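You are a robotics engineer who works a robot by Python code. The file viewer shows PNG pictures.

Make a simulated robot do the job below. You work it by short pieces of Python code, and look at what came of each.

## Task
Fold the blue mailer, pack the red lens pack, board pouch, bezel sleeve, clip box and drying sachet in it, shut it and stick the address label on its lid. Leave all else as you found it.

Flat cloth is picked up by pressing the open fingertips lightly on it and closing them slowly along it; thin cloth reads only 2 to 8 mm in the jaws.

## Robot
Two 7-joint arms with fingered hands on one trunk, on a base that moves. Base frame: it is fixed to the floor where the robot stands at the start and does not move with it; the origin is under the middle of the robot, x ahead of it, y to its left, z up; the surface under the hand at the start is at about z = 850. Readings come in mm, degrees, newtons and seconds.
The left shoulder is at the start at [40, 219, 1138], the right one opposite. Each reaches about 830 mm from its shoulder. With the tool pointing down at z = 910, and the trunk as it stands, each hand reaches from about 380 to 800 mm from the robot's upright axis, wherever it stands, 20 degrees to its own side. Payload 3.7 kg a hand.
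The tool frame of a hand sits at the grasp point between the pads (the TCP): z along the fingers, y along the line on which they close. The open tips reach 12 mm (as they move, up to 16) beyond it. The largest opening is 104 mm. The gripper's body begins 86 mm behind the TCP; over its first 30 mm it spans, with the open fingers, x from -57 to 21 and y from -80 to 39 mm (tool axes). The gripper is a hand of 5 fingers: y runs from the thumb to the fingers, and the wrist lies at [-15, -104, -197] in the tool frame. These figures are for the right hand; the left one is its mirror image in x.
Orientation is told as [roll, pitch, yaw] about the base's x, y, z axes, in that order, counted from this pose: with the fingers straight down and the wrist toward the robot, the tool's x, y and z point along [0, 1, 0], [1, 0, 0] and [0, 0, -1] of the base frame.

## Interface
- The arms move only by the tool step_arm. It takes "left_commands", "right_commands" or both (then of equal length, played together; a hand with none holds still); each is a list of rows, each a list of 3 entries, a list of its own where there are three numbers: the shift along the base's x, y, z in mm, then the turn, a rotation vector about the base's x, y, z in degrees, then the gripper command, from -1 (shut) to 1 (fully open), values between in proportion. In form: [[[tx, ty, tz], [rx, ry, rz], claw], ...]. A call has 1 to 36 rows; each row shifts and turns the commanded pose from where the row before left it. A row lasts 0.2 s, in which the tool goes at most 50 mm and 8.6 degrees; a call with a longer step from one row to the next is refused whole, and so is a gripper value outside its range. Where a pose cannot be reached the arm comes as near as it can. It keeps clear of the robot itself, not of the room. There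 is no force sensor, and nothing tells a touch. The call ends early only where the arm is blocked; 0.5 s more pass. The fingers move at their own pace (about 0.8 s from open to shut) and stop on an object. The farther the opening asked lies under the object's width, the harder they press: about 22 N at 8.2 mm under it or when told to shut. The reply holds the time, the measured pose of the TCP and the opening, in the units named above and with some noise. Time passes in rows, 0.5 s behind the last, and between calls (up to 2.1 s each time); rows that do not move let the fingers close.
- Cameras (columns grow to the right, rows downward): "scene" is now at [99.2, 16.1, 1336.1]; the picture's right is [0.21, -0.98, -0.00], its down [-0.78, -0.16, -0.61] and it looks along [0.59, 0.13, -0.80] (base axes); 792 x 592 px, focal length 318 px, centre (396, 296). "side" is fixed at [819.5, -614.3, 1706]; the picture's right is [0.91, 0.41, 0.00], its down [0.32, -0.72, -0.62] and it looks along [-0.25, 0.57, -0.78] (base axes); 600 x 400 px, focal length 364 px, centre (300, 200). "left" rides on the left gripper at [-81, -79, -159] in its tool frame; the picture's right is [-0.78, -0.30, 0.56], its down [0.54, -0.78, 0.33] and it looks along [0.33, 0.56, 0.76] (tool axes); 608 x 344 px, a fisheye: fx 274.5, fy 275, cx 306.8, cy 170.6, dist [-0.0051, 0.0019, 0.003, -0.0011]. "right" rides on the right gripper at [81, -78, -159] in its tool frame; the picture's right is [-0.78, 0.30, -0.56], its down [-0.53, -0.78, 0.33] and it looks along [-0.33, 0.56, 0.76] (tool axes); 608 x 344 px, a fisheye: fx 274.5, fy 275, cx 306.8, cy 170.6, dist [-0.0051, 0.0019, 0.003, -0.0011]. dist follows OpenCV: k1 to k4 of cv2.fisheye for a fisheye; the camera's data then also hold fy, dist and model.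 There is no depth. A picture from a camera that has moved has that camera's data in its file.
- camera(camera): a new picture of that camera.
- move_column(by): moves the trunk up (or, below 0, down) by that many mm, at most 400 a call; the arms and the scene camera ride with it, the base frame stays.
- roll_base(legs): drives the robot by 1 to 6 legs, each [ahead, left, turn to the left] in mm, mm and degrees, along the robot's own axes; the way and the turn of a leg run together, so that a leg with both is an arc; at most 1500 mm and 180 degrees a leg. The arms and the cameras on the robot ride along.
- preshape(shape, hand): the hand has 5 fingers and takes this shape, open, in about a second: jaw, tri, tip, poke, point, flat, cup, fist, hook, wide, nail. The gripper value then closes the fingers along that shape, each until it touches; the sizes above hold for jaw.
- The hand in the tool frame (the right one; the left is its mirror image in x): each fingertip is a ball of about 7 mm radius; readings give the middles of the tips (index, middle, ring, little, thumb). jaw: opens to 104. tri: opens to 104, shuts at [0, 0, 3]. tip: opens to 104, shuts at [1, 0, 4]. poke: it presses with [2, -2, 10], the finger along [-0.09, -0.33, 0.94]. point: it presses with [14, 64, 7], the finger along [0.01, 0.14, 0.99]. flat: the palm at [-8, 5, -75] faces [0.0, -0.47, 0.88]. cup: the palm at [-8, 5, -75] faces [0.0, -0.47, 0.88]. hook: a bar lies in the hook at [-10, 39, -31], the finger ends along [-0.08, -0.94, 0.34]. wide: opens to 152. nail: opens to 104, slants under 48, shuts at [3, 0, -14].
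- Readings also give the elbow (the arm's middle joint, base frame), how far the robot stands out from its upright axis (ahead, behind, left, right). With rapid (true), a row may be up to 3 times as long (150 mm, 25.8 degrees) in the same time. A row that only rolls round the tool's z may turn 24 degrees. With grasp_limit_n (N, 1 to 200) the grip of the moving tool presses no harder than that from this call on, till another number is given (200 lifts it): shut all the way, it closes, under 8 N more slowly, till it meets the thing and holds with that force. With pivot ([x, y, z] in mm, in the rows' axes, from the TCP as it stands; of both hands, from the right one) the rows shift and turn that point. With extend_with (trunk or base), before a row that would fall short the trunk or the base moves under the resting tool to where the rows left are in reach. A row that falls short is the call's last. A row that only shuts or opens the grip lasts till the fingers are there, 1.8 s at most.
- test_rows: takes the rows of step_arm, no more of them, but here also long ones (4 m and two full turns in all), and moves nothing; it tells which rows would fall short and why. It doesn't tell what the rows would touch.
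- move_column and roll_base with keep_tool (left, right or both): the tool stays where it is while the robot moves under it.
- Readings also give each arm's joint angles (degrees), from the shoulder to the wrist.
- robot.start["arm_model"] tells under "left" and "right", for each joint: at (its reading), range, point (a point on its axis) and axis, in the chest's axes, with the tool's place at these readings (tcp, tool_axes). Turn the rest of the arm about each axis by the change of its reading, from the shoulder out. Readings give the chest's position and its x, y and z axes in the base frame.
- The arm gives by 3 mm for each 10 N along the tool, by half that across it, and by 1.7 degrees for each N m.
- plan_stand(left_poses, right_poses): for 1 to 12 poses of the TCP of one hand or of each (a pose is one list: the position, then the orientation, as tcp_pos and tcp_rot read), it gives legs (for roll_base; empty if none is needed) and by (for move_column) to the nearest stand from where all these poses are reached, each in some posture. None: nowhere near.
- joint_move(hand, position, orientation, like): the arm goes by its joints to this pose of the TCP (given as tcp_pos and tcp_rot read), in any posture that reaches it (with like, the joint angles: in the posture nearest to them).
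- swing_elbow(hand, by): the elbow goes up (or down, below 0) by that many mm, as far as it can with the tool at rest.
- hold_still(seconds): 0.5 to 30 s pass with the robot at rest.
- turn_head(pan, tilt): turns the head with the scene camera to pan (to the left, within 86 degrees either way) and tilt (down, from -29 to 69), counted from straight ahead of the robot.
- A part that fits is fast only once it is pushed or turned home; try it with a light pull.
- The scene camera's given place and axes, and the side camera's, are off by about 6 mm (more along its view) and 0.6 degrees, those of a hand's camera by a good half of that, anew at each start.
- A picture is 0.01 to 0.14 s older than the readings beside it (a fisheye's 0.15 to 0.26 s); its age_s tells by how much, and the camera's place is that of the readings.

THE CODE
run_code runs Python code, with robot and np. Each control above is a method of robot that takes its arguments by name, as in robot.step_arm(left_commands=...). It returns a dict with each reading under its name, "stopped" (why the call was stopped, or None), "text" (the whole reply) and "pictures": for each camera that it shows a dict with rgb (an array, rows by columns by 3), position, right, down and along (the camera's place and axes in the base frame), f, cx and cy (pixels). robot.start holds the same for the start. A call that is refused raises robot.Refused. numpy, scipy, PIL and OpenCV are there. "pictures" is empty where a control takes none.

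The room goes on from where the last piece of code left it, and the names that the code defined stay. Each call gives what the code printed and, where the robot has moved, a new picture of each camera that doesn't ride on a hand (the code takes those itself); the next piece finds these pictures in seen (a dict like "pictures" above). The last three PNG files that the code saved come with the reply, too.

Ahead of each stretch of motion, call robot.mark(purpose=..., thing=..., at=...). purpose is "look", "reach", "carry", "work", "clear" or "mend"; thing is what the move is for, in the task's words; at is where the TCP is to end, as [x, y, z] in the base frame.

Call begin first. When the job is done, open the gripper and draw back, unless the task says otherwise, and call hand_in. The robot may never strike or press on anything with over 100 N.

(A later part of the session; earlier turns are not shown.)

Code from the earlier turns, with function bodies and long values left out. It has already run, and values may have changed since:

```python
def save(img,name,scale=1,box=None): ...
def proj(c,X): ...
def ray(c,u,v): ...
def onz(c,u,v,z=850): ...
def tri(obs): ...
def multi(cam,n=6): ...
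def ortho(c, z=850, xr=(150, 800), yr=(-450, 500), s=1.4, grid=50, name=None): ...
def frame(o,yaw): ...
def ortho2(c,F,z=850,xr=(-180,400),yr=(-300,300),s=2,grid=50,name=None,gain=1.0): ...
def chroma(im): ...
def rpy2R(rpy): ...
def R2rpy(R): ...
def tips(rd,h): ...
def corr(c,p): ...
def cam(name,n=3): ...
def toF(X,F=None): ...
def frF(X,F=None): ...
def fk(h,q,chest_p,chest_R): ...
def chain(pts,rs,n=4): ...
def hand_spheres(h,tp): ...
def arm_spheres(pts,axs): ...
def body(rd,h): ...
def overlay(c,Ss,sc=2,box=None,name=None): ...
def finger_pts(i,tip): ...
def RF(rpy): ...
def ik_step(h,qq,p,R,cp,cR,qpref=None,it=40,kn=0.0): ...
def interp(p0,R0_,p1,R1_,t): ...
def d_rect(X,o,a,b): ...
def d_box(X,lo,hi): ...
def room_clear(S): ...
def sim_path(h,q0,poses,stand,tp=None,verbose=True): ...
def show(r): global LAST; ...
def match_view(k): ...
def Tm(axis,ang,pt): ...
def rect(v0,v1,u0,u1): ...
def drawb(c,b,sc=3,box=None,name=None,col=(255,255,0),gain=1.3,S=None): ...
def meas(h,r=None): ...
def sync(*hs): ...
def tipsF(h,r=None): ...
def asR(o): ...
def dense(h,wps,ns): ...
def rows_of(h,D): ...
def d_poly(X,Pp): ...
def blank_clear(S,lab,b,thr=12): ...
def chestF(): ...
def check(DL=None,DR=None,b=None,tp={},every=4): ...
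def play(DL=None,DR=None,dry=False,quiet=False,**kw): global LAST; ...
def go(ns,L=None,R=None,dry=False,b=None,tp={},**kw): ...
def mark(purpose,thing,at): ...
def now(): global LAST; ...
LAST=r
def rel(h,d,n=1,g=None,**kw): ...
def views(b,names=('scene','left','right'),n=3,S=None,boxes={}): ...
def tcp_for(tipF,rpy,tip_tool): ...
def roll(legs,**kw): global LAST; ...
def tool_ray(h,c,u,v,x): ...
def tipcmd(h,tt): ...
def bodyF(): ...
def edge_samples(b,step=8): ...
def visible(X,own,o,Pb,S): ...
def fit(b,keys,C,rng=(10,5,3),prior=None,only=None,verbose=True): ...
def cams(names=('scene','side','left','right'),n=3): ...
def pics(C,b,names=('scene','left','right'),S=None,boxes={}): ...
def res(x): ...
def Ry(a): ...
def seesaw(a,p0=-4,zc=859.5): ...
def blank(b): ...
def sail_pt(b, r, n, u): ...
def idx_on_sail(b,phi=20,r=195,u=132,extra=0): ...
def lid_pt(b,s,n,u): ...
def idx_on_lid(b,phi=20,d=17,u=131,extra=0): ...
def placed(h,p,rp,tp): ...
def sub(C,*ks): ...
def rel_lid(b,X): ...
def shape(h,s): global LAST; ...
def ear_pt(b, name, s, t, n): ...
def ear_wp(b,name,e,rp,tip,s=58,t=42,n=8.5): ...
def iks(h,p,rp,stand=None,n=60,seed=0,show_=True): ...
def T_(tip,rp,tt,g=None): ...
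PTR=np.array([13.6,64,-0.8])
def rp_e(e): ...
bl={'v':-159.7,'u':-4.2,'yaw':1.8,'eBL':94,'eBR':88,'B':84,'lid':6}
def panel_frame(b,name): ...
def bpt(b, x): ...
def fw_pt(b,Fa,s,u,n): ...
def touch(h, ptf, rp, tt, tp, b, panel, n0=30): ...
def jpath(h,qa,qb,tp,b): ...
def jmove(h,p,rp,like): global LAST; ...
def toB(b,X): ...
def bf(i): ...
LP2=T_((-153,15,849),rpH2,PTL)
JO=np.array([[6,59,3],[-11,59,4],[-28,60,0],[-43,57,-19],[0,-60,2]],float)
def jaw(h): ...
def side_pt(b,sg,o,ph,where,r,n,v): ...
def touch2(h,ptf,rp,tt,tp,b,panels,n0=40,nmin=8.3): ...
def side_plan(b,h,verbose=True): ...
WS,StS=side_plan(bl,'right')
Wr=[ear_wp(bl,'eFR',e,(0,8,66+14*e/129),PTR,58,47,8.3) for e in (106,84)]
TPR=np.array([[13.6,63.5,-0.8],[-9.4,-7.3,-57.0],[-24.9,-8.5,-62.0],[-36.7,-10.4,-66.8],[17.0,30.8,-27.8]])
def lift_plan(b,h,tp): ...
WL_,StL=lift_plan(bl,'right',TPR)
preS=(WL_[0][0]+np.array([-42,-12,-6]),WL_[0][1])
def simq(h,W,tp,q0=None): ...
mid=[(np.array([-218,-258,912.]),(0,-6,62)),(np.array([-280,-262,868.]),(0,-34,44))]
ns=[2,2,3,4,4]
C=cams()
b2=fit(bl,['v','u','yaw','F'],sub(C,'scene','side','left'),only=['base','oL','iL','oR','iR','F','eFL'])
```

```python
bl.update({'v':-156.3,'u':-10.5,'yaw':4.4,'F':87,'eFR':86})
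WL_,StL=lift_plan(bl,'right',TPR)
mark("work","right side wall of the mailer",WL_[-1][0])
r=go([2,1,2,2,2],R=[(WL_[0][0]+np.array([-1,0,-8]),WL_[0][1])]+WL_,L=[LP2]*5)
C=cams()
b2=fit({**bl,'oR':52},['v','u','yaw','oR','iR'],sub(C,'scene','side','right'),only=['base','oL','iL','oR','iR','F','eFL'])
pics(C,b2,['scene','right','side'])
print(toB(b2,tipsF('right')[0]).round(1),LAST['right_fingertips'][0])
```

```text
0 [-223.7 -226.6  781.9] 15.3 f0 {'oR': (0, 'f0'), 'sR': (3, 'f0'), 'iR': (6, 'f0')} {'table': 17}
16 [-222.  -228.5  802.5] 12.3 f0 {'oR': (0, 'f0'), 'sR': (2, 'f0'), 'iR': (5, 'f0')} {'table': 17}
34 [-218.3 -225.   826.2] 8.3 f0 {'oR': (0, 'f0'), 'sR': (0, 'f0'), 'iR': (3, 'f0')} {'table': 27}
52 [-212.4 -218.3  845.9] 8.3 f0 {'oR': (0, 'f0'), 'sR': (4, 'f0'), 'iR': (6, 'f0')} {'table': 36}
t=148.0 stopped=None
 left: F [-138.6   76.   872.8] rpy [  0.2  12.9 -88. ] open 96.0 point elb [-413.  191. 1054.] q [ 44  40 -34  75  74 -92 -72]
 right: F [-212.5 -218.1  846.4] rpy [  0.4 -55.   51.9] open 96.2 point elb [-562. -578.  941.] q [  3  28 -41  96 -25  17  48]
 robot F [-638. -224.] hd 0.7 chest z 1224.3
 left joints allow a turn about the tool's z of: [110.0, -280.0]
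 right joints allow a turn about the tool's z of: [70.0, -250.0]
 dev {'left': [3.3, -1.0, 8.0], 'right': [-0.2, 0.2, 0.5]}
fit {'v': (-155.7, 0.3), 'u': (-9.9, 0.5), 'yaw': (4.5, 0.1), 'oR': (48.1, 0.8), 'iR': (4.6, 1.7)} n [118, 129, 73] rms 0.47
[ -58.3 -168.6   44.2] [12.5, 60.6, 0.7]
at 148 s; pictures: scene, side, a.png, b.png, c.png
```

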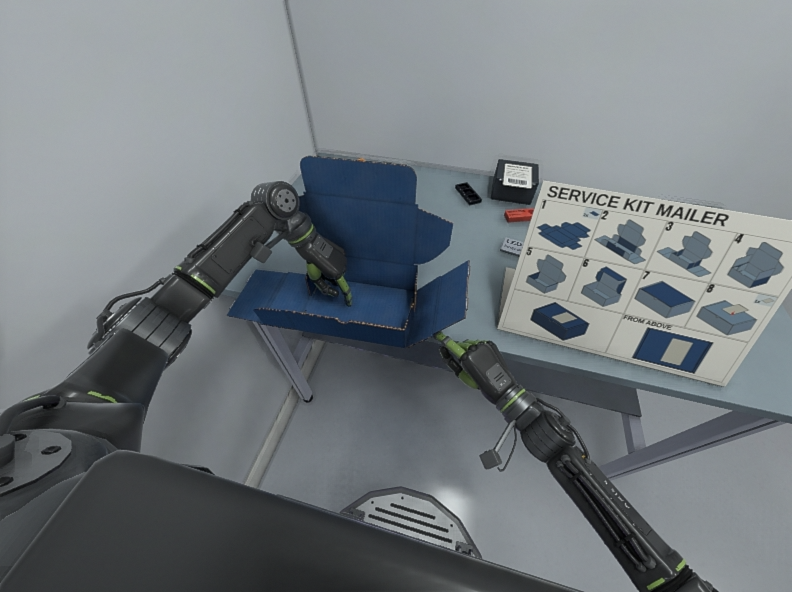

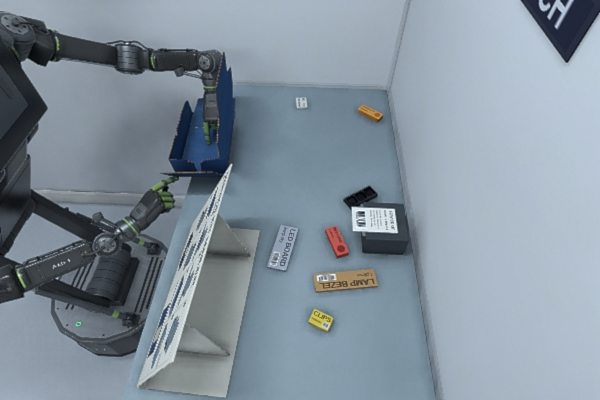

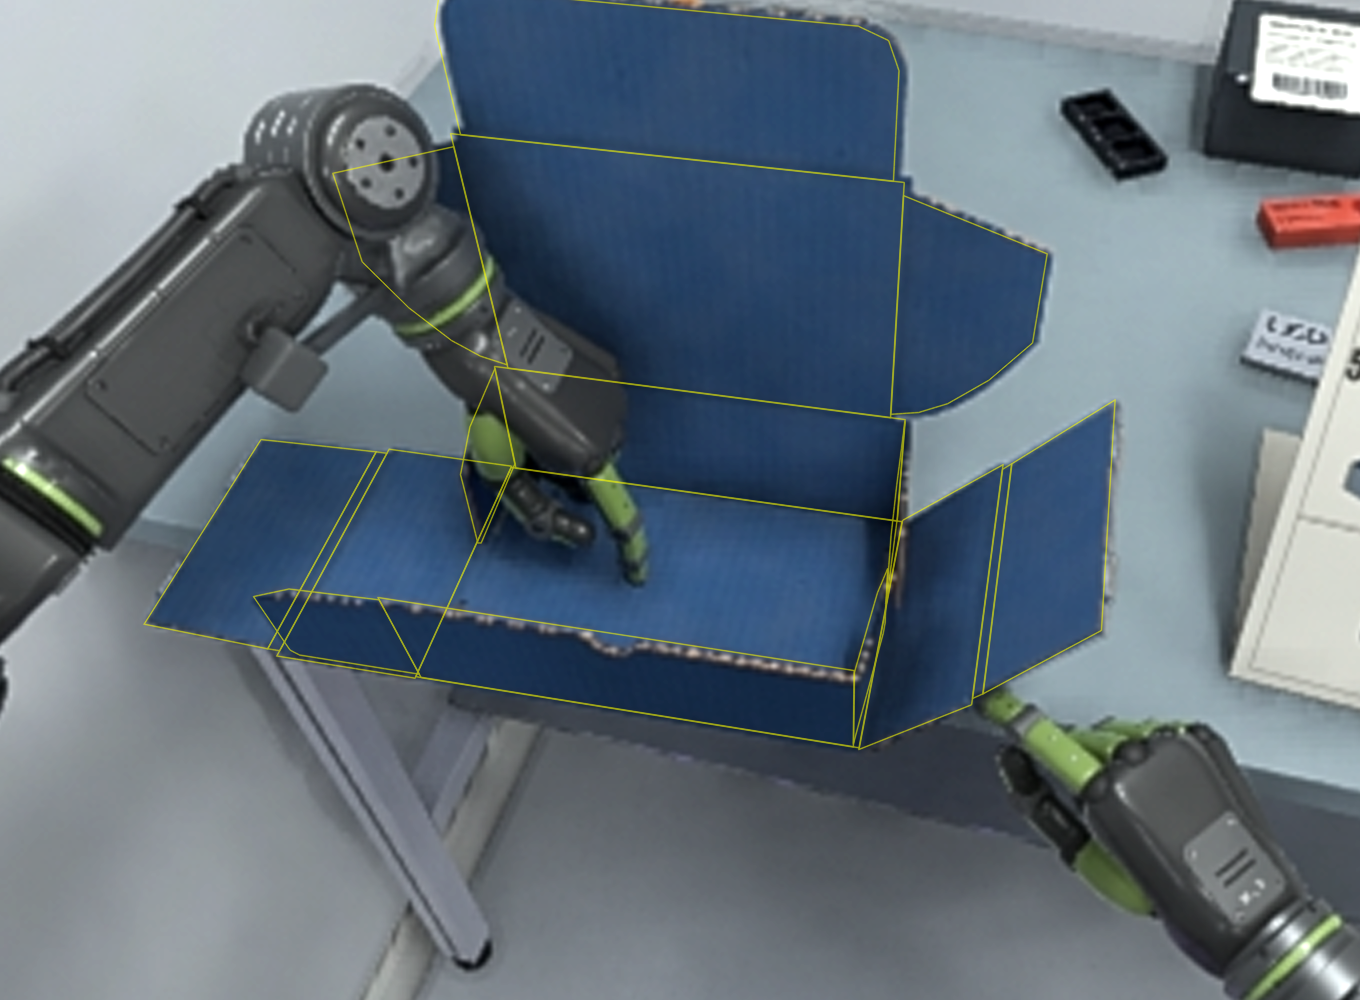

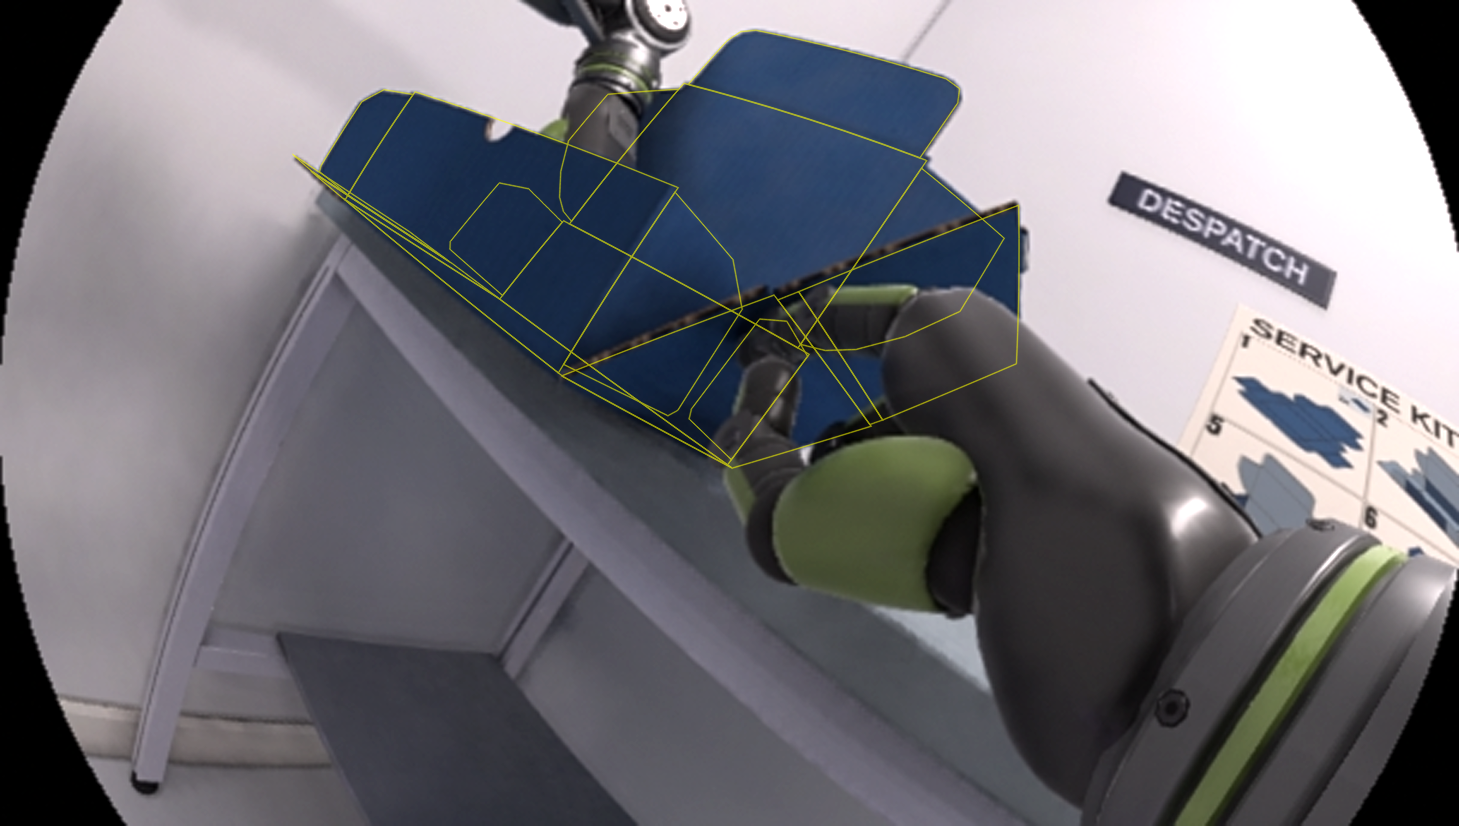

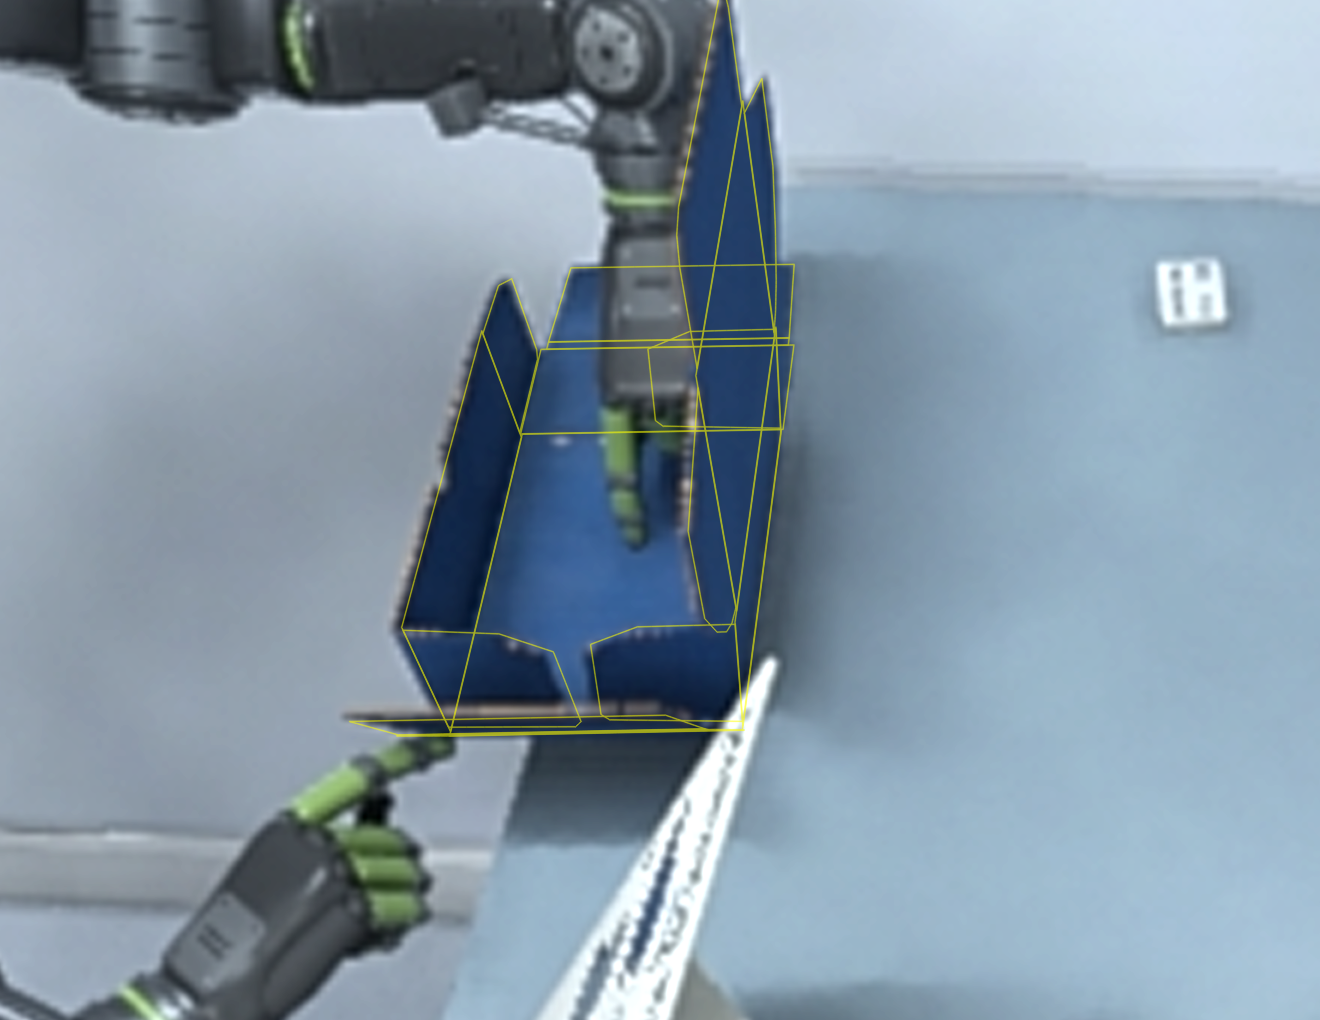

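```python
bl.update({'v':-156.0,'u':-10.4,'yaw':4.4})
def side_plan(b,h,verbose=True):
    sg=-1 if h=='right' else 1; X='R' if h=='right' else 'L'; J=jaw(h); W=[];St=[]
    for o,ph,wh,r_,v,yw,pt,g0 in ((76,6,'i',10,-46,64,-50,0.62),(85,22,'i',38,-31,74,-46,0.35),(90,38,'i',52,-19,83,-41,0.25),(90,63,'i',52,-12,90,-35,0.25)):
        rp=(0,pt,-sg*yw+b['yaw']); bb={**b,'o'+X:o,'i'+X:ph}
        p,n,l=touch2(h,lambda n:side_pt(b,sg,o,ph,wh,r_,n,v),rp,J(g0)[0],J(g0),bb,['o'+X,'s'+X,'i'+X],40.3)
        W.append((p,rp,g0)); St.append((o,ph))
        if verbose: print(o,ph,p.round(1),round(n,1),l)
    for ph,zt in ((88,54),(112,48),(135,42),(158,35),(178,30)):
        f=toB(b,side_pt(b,sg,90,ph,'i',52,8.2,-12)); t=np.array([-12,sg*128.6,zt]); dd=f-t; w=np.hypot(dd[1],dd[2]); pt=-np.degrees(np.arctan2(dd[2],abs(dd[1]))); g=(w-15)/52-1
        rp=(0,pt,-sg*90+b['yaw']); p=tcp_for(bpt(b,f),rp,J(g)[0]); W.append((p,rp,g)); St.append((90,ph))
        if verbose: print(90,ph,p.round(1),'pitch',round(pt),'w',round(w),'g',round(g,2))
    return W,St
WS,StS=side_plan(bl,'right')
rpP=(0,-53,56+bl['yaw']); WP=T_(side_pt(bl,-1,68,0,'o',70,8.3,-54),rpP,PTR)
S,lab=placed('right',WP[0],rpP,JO); print(WP[0],blank_clear(S,lab,{**bl,'oR':68},15),{k:round(v) for k,v in room_clear(S).items() if v<60})
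nsS=[2,2,2,2,2,2,2,2,2,2]; tt=np.cumsum(nsS); sts=np.array([(68,0)]+StS)
go(nsS,R=[(WP[0],rpP,1)]+WS,dry=True,tp={'right':jaw('right')},b=lambda i:{**bl,'oR':float(np.interp(i+1,tt,sts[:,0])),'iR':float(np.interp(i+1,tt,sts[:,1]))})
```

```text
76 6 [-197.5 -197.9  908.7] 8.3 f0
85 22 [-178.1 -168.3  948.7] 8.3 f0
90 38 [-163.4 -136.8  960.7] 8.3 f0
90 63 [-153.6 -119.5  948.9] 8.8 f1
90 88 [-154.5 -108.6  929.7] pitch -32 w 76 g 0.18
90 112 [-154.6 -107.4  915.6] pitch -19 w 70 g 0.05
90 135 [-154.3 -110.6  902.6] pitch -9 w 58 g -0.17
90 158 [-153.8 -117.4  891.3] pitch 0 w 43 g -0.47
90 178 [-153.2 -125.4  884.5] pitch 6 w 26 g -0.79
[-204.91643258 -207.65896919  861.69951043] {'oR': (6, 'f0'), 'sR': (11, 'f0')} {'table': 35}
  row 4 right {'iR': (-2, 'f0')}
  row 8 right {'iR': (1, 'f0')}
  row 12 right {'eFR': (-2, 'f4'), 'eBR': (9, 'f4'), 'oR': (0, 'f4'), 'iR': (-1, 'f1')}
  row 16 right {'eFR': (-3, 'f4'), 'eBR': (7, 'f4'), 'oR': (-1, 'f4'), 'iR': (-1, 'f1')}
  row 19 right {'eFR': (-3, 'f4'), 'eBR': (6, 'f4'), 'oR': (0, 'f4'), 'sR': (10, 'f4'), 'iR': (0, 'f1')}
 check {'rtable': (20, 19), 'rboard': (35, 11)} {'left': [44, 39, -35, 74, 72, -91, -71], 'right': [93, -1, -125, 64, -41, 38, 125]}
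 max step {'right_commands': (28, np.float64(6.1))}
 test: ['every row is in reach']
at 148 s; pictures: scene, side
```

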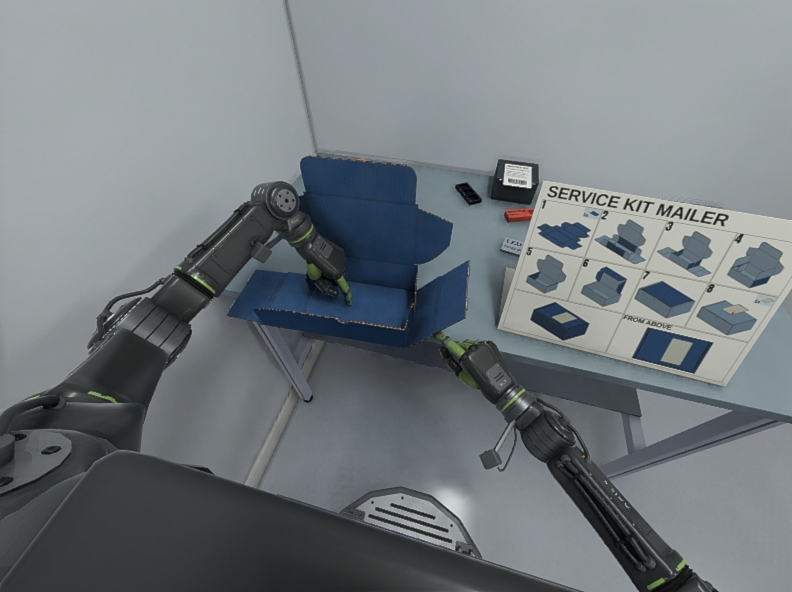

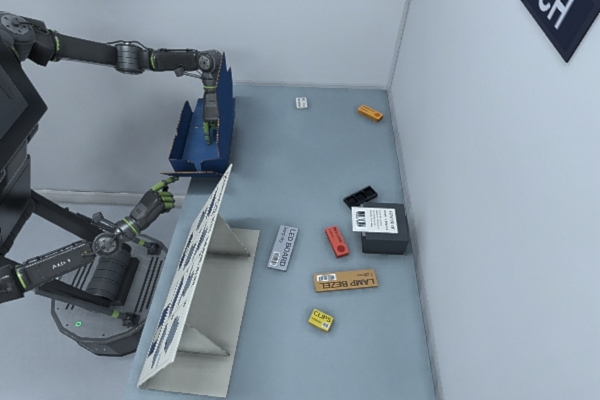

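```python
mark("work","right side wall of the mailer",WS[4][0])
r=go([2],R=[WP],quiet=True)
r=shape('right','jaw')
r=go([2,2,2,2,2],R=WS[:5])
C=cams()
b2=fit({**bl,'oR':88,'iR':88},['v','u','yaw'],sub(C,'scene','side','left'),only=['base','oL','iL','F','eFL','lid','tuck','wR'])
pics(C,b2,['left','right','side'])
print([toB(b2,t).round(1).tolist() for t in tipsF('right')],LAST['right_fingertips'])
```

```text
dev {'left': [2.8, -1.2, 7.8], 'right': [0.9, -0.0, 1.0]}
right jaw [[5.6, 56.1, 4.6], [-11.4, 55.7, 4.3], [-28.2, 51.2, 2.1], [-42.7, 47.9, -13.7], [2.8, -54.2, 3.8]] None
t=152.7 stopped=None
 left: F [-140.2   77.3  873. ] rpy [  0.1  13.1 -88. ] open 0.0 point elb [-415.  187. 1054.] q [ 44  40 -34  75  74 -92 -72]
 right: F [-153.5 -107.2  930.3] rpy [  0.1 -31.8  94.5] open 61.7 jaw elb [-304. -521. 1122.] q [ 71  18 -93  70 -31  38  94]
 robot F [-638. -224.] hd 0.7 chest z 1226.4
 right joints allow a turn about the tool's z of: [240.0, -70.0]
 dev {'left': [1.7, 0.4, 8.2], 'right': [0.9, 1.3, 0.6]}
fit {'v': (-156.6, 0.2), 'u': (-12.7, 0.2), 'yaw': (4.3, 0.1)} n [134, 202, 53] rms 0.66
[[-9.9, -60.3, 95.1], [7.3, -60.2, 95.8], [22.8, -62.2, 99.5], [38.4, -65.4, 109.9], [-4.1, -126.2, 55.1]] [[5.7, 37.6, 4.2], [-11.5, 38.1, 3.6], [-27.0, 38.3, -0.7], [-42.5, 41.0, -11.3], [0.2, -39.4, 3.4]]
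at 153 s; pictures: scene, side, a.png, b.png, c.png
```

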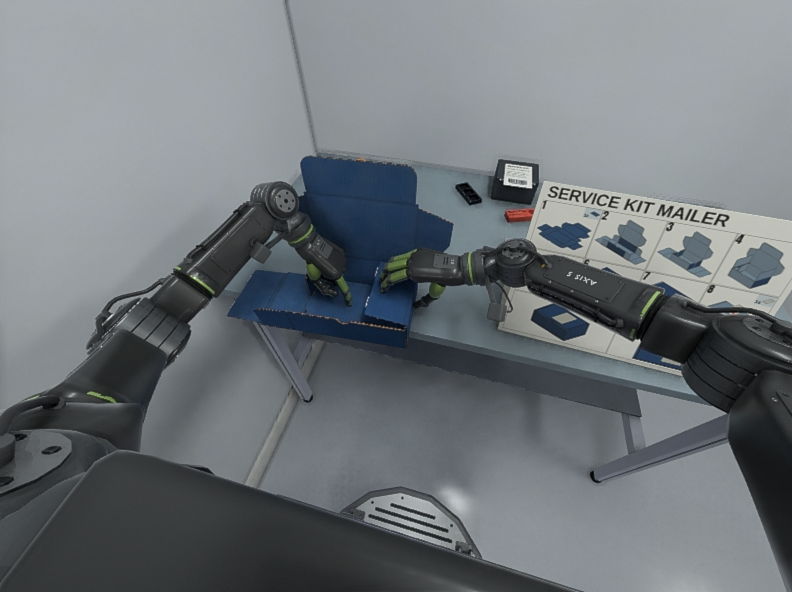

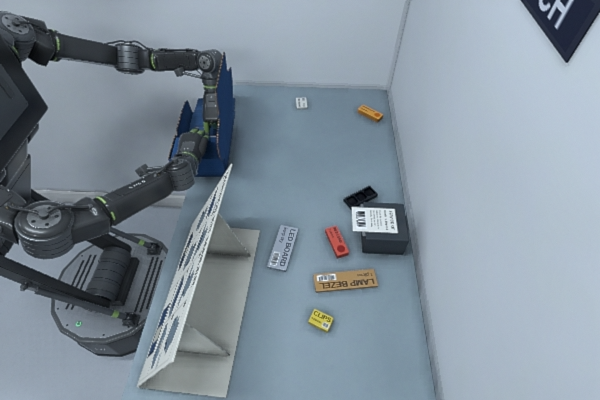

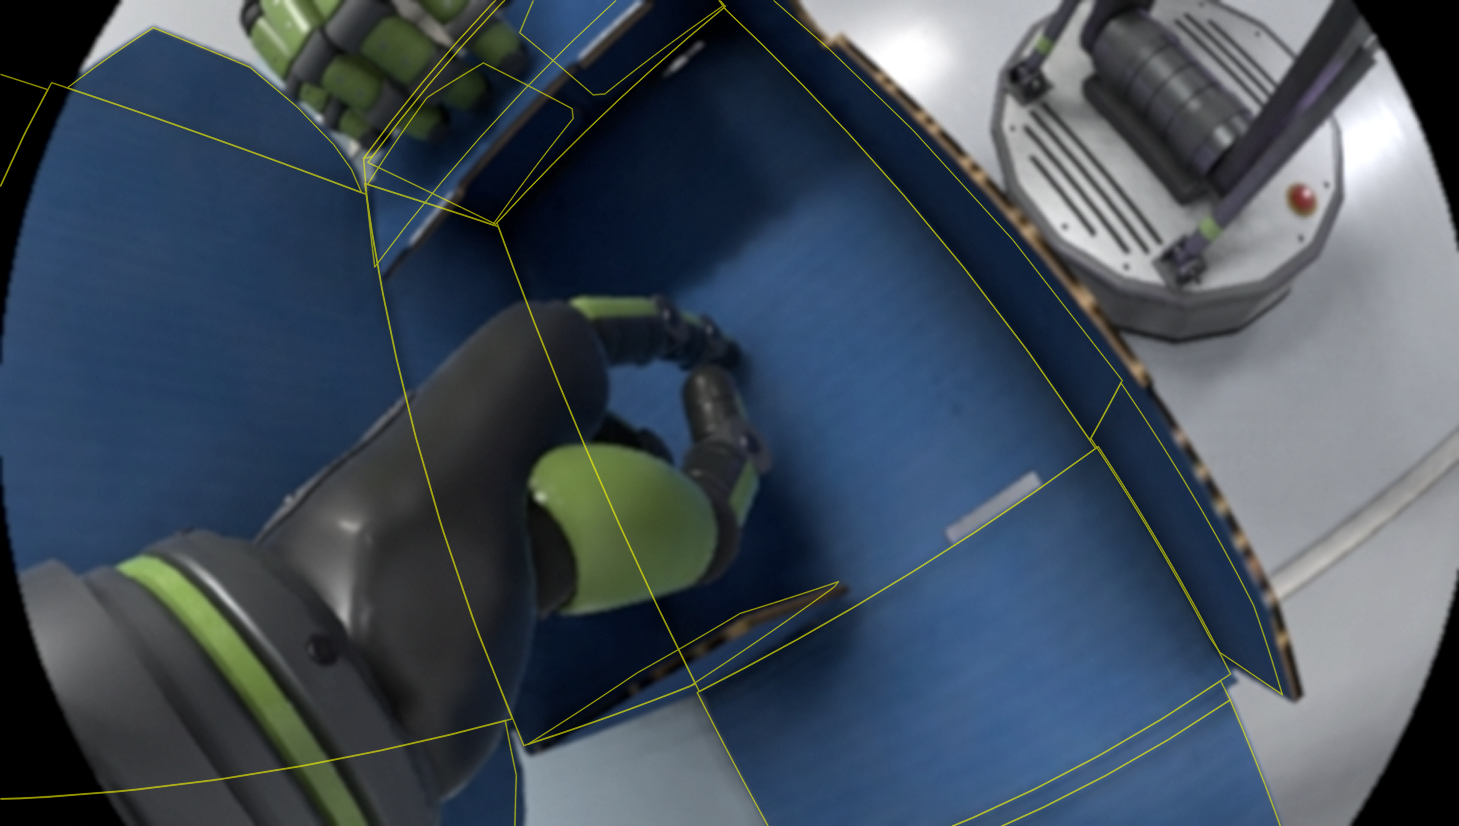

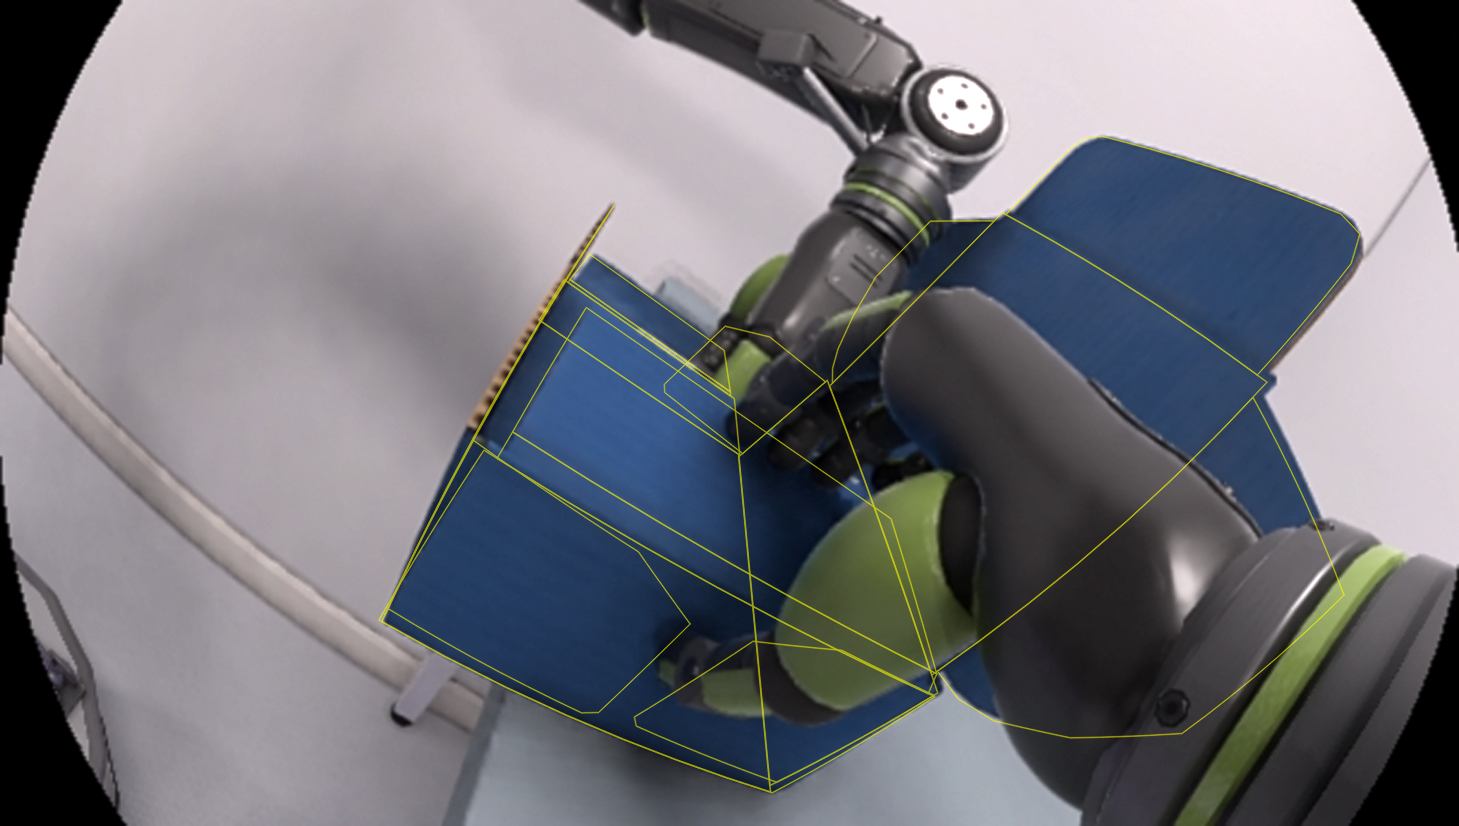

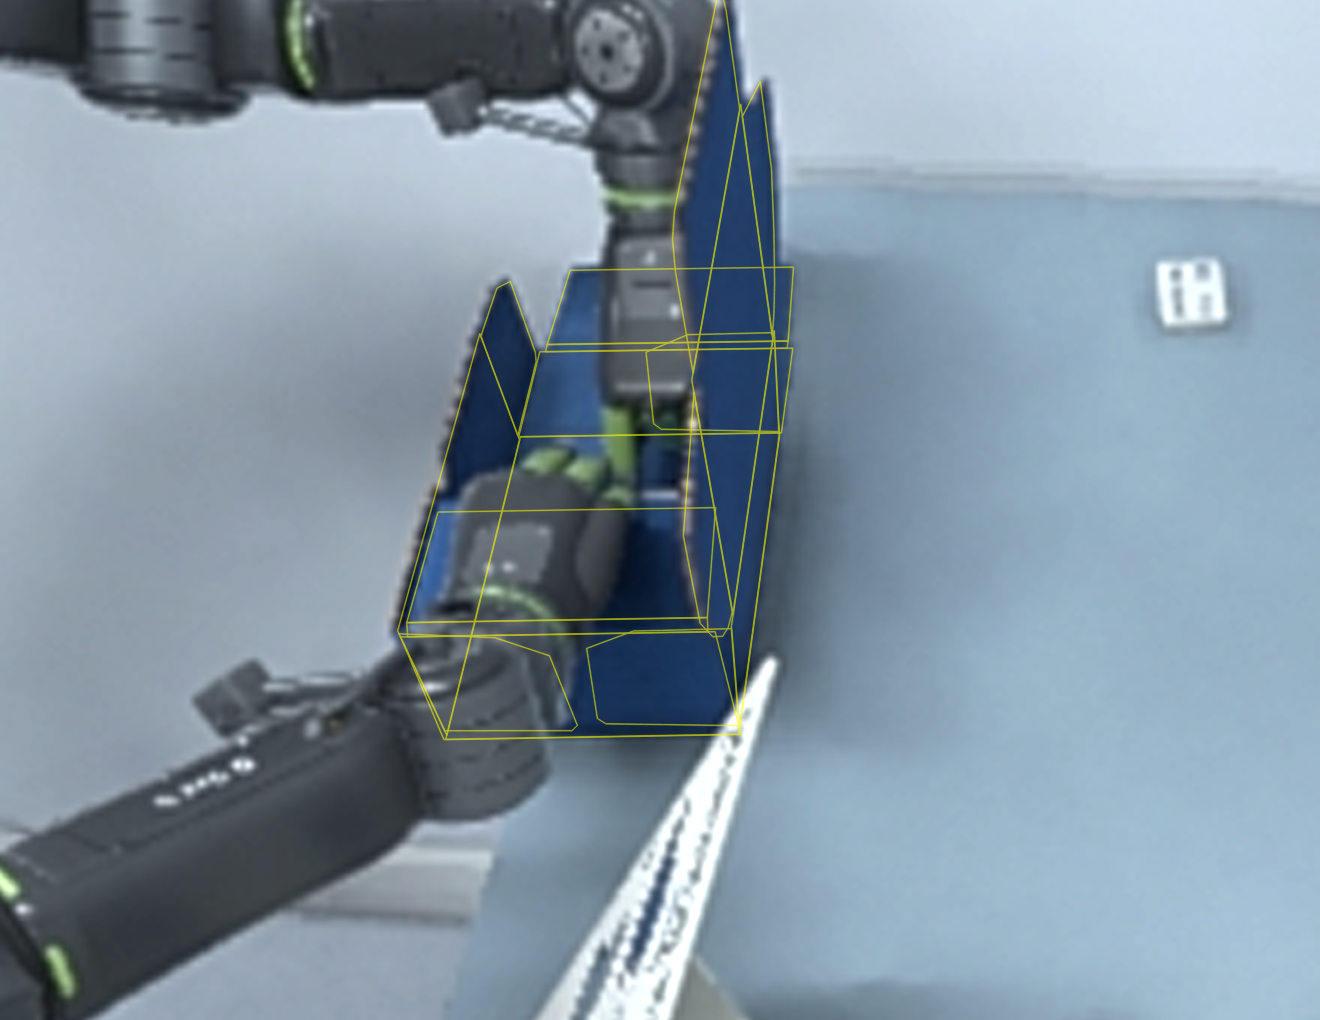

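```python
mark("work","right side wall of the mailer",WS[-1][0])
r=go([2,2,3,3],R=WS[5:])
C=cams()
b2={**bl,'oR':90,'iR':178}
pics(C,b2,['left','right','scene'])
save(C['left']['rgb'],'a.png',5,(130,0,400,170))
print([toB(b2,t).round(1).tolist() for t in tipsF('right')],LAST['right_fingertips'],WS[-1][2],52*(WS[-1][2]+1))
```

```text
t=155.2 stopped=None
 left: F [-140.2   76.9  873. ] rpy [  0.1  13.1 -88.1] open 96.1 point elb [-413.  192. 1056.] q [ 44  40 -34  75  74 -92 -71]
 right: F [-151.7 -123.1  886.7] rpy [ 0.1  5.7 94.5] open 30.4 jaw elb [-278. -423. 1231.] q [  92    0 -123   65  -44   38  127]
 robot F [-638. -224.] hd 0.7 chest z 1226.2
 right joints allow a turn about the tool's z of: [30.0, -40.0]
 dev {'left': [1.7, -0.1, 8.2], 'right': [1.5, 2.3, 2.2]}
[[-11.0, -90.9, 29.9], [6.1, -90.6, 29.5], [22.2, -89.5, 33.7], [38.4, -90.5, 44.4], [-5.3, -129.8, 34.9]] [[6.6, 22.2, 3.1], [-10.5, 22.5, 3.5], [-26.6, 23.2, -0.9], [-42.8, 21.1, -11.4], [1.0, -17.0, 2.0]] -0.7935317522761847 10.736348881638397
at 155 s; pictures: scene, side, b.png, c.png, a.png
```

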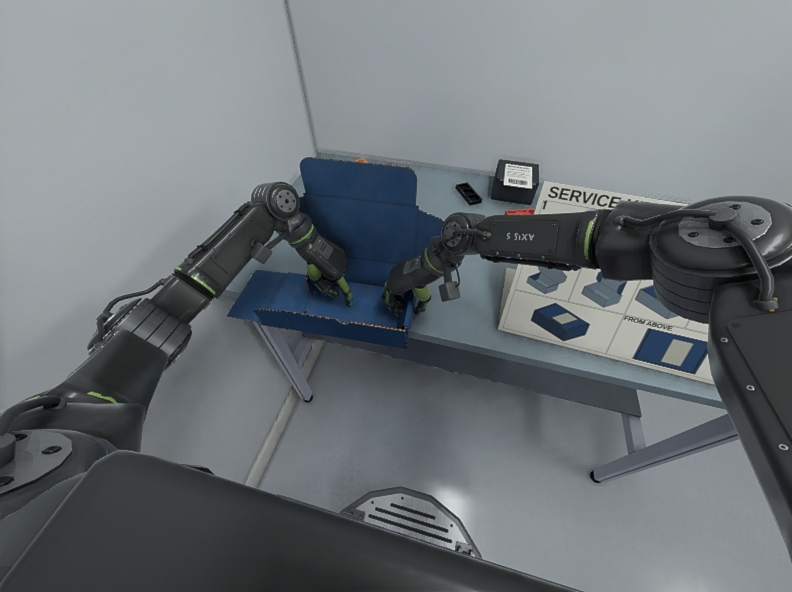

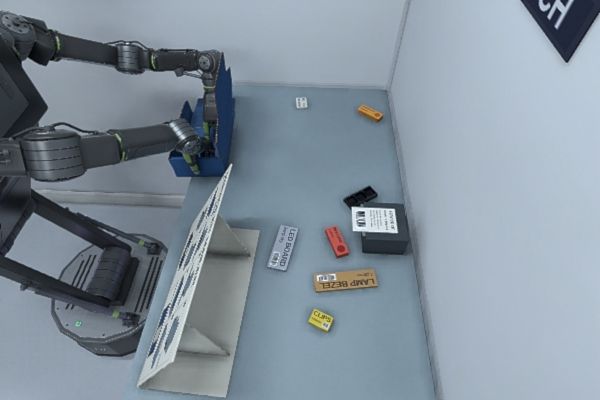

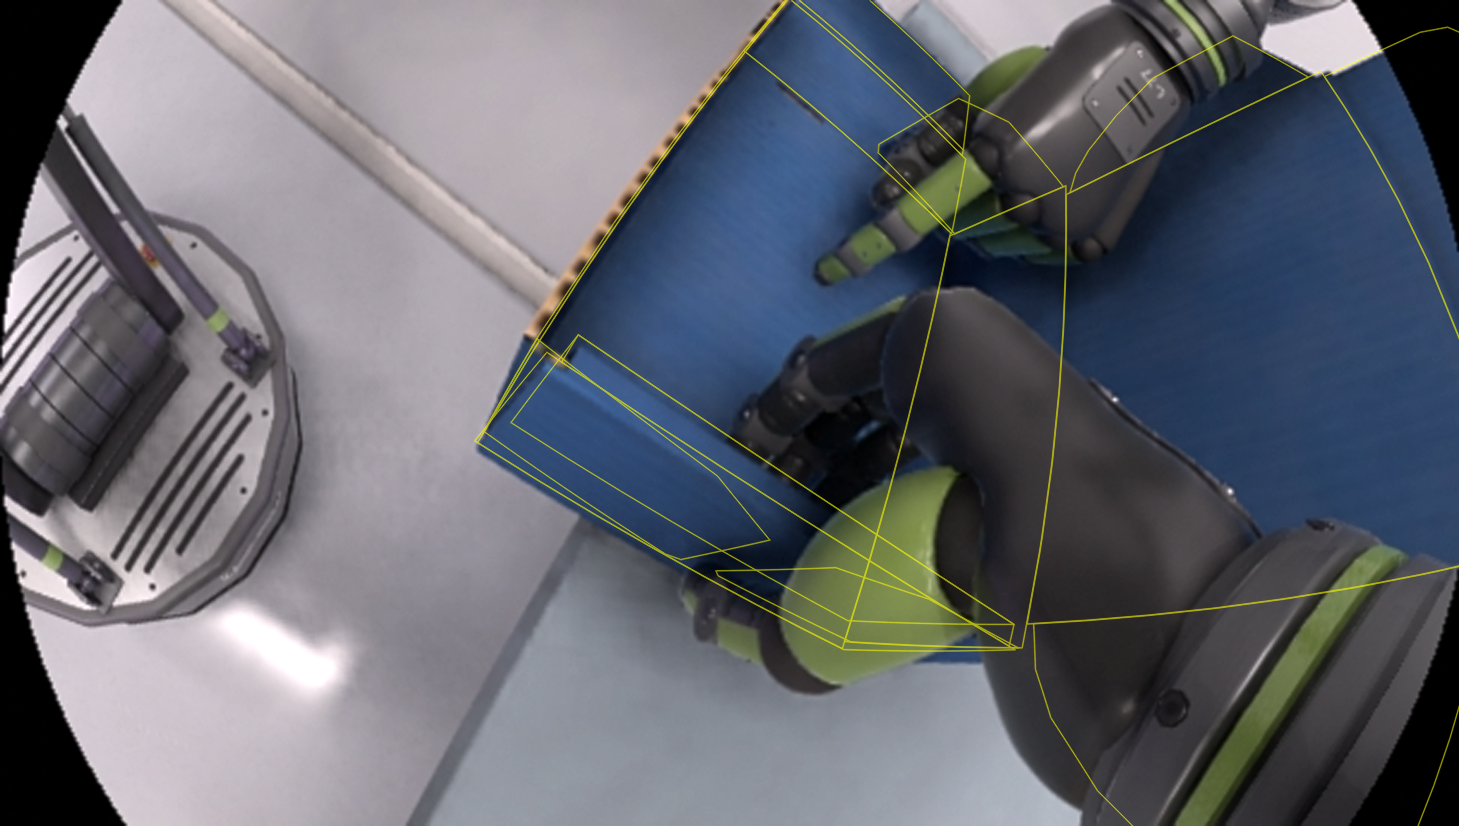

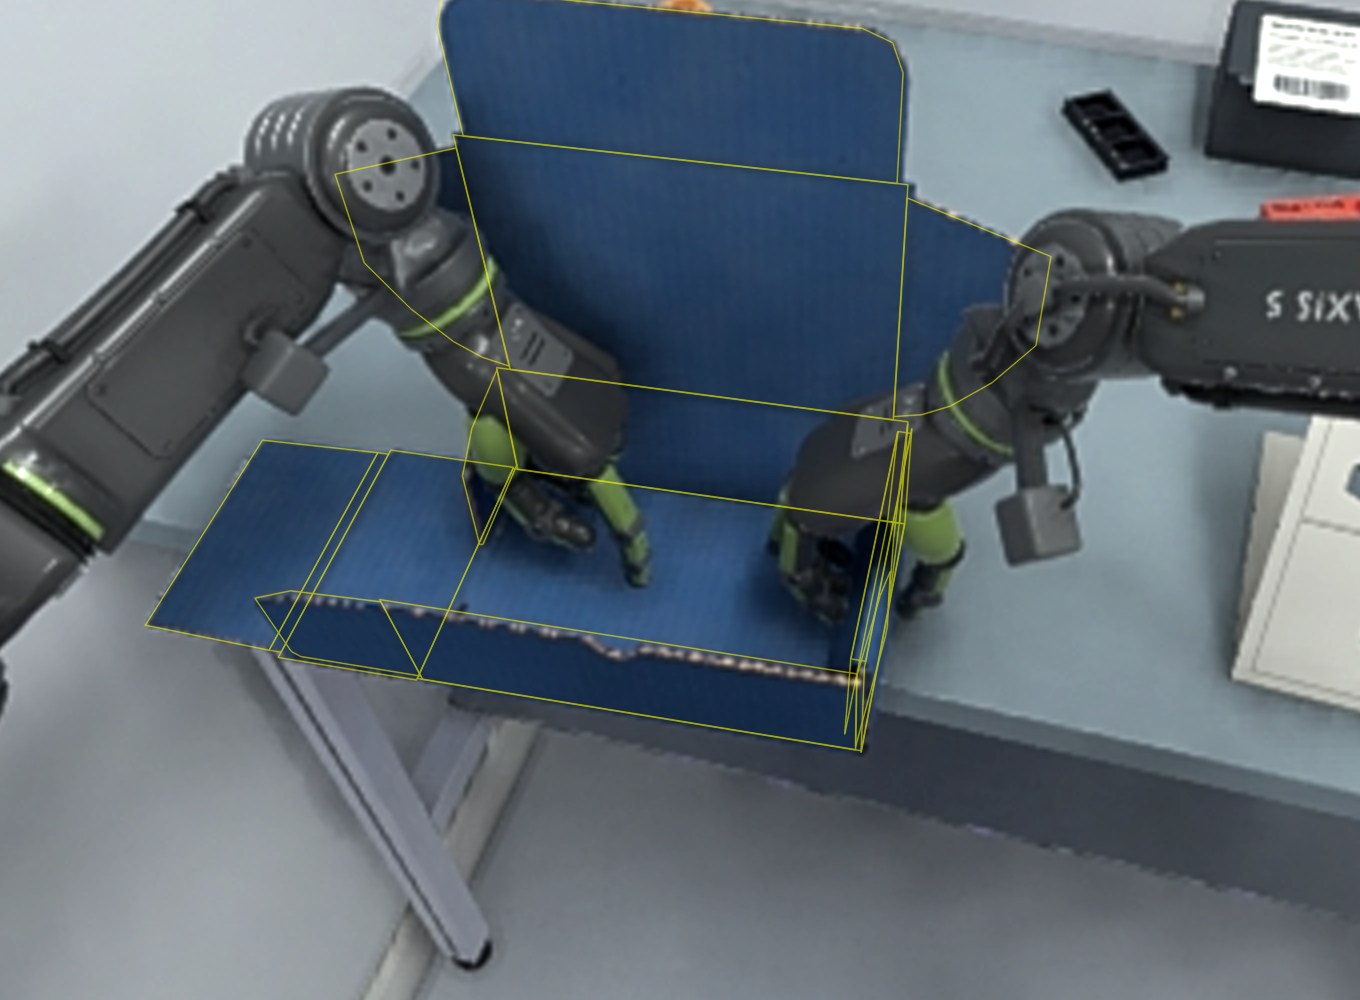

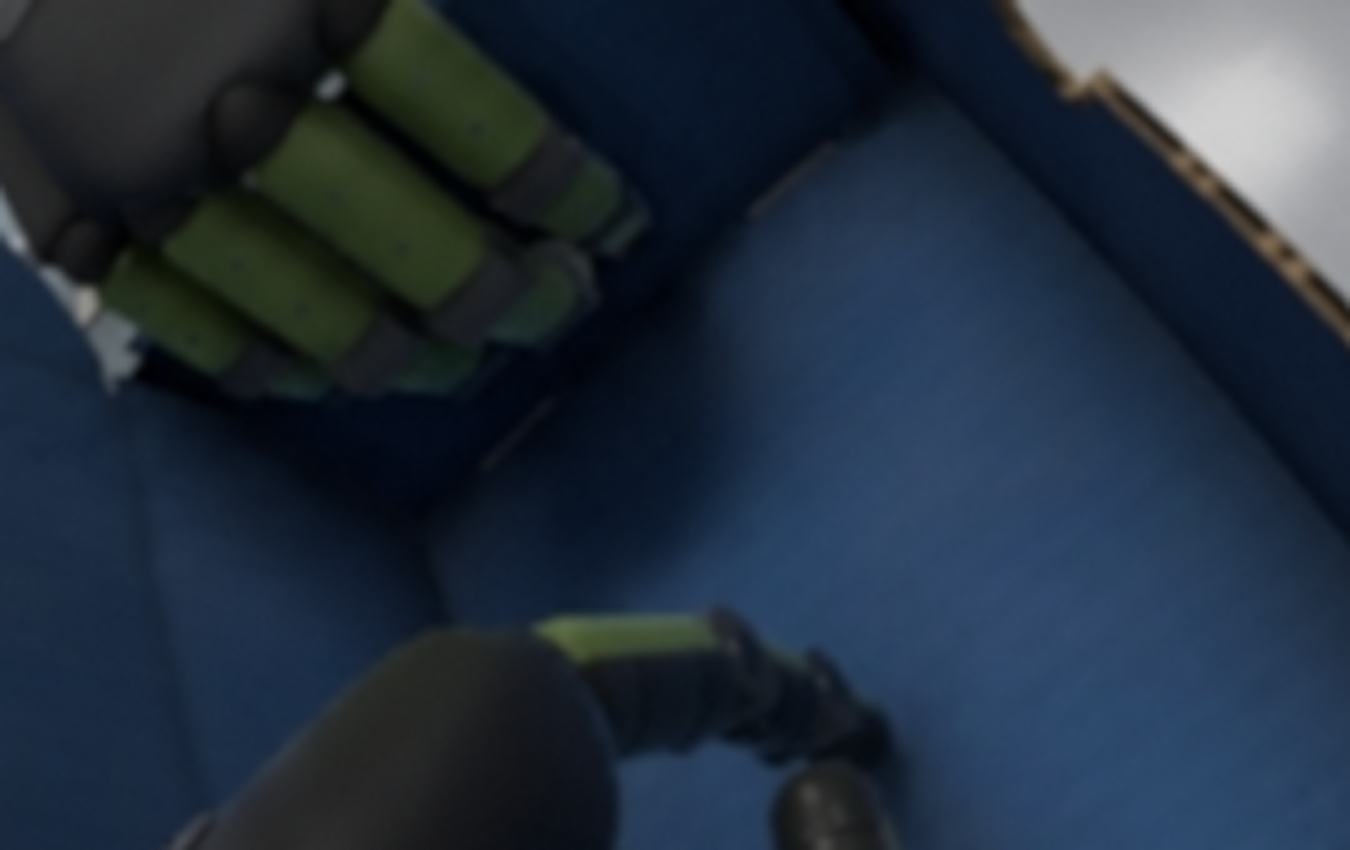

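```python
C=cams(n=6)
c=C['left']
def boost(img,g=0.55): return (255*(np.clip(img,0,255)/255.)**g).astype(np.uint8)
save(boost(c['rgb']),'a.png',9,(190,0,340,120))
for px in ((130+485/5,468/5),(130+555/5,398/5),(130+752/5,215/5),(130+838/5,145/5),(130+432/5,517/5)):
    print([toB(bl,toF(onz(c,px[0],px[1],z))).round(1).tolist() for z in (852.5,856)])
c=C['scene']; cen=proj(c,frF(bpt(bl,(0,-105,40))))
save(boost(c['rgb'],0.65),'b.png',11,(int(cen[0]-40),int(cen[1]-45),int(cen[0]+40),int(cen[1]+45)))
c=C['right']
save(boost(c['rgb'],0.7),'c.png',7,(180,110,380,270))
```

```text
[[47.7, -91.6, 1.0], [45.8, -87.7, 4.5]]
[[24.9, -91.5, 1.0], [23.3, -87.6, 4.5]]
[[-33.3, -91.2, 1.0], [-33.8, -87.2, 4.5]]
[[-56.4, -90.1, 1.0], [-56.4, -86.1, 4.5]]
[[65.5, -93.1, 1.0], [63.3, -89.1, 4.5]]
at 155 s; pictures: a.png, b.png, c.png
```

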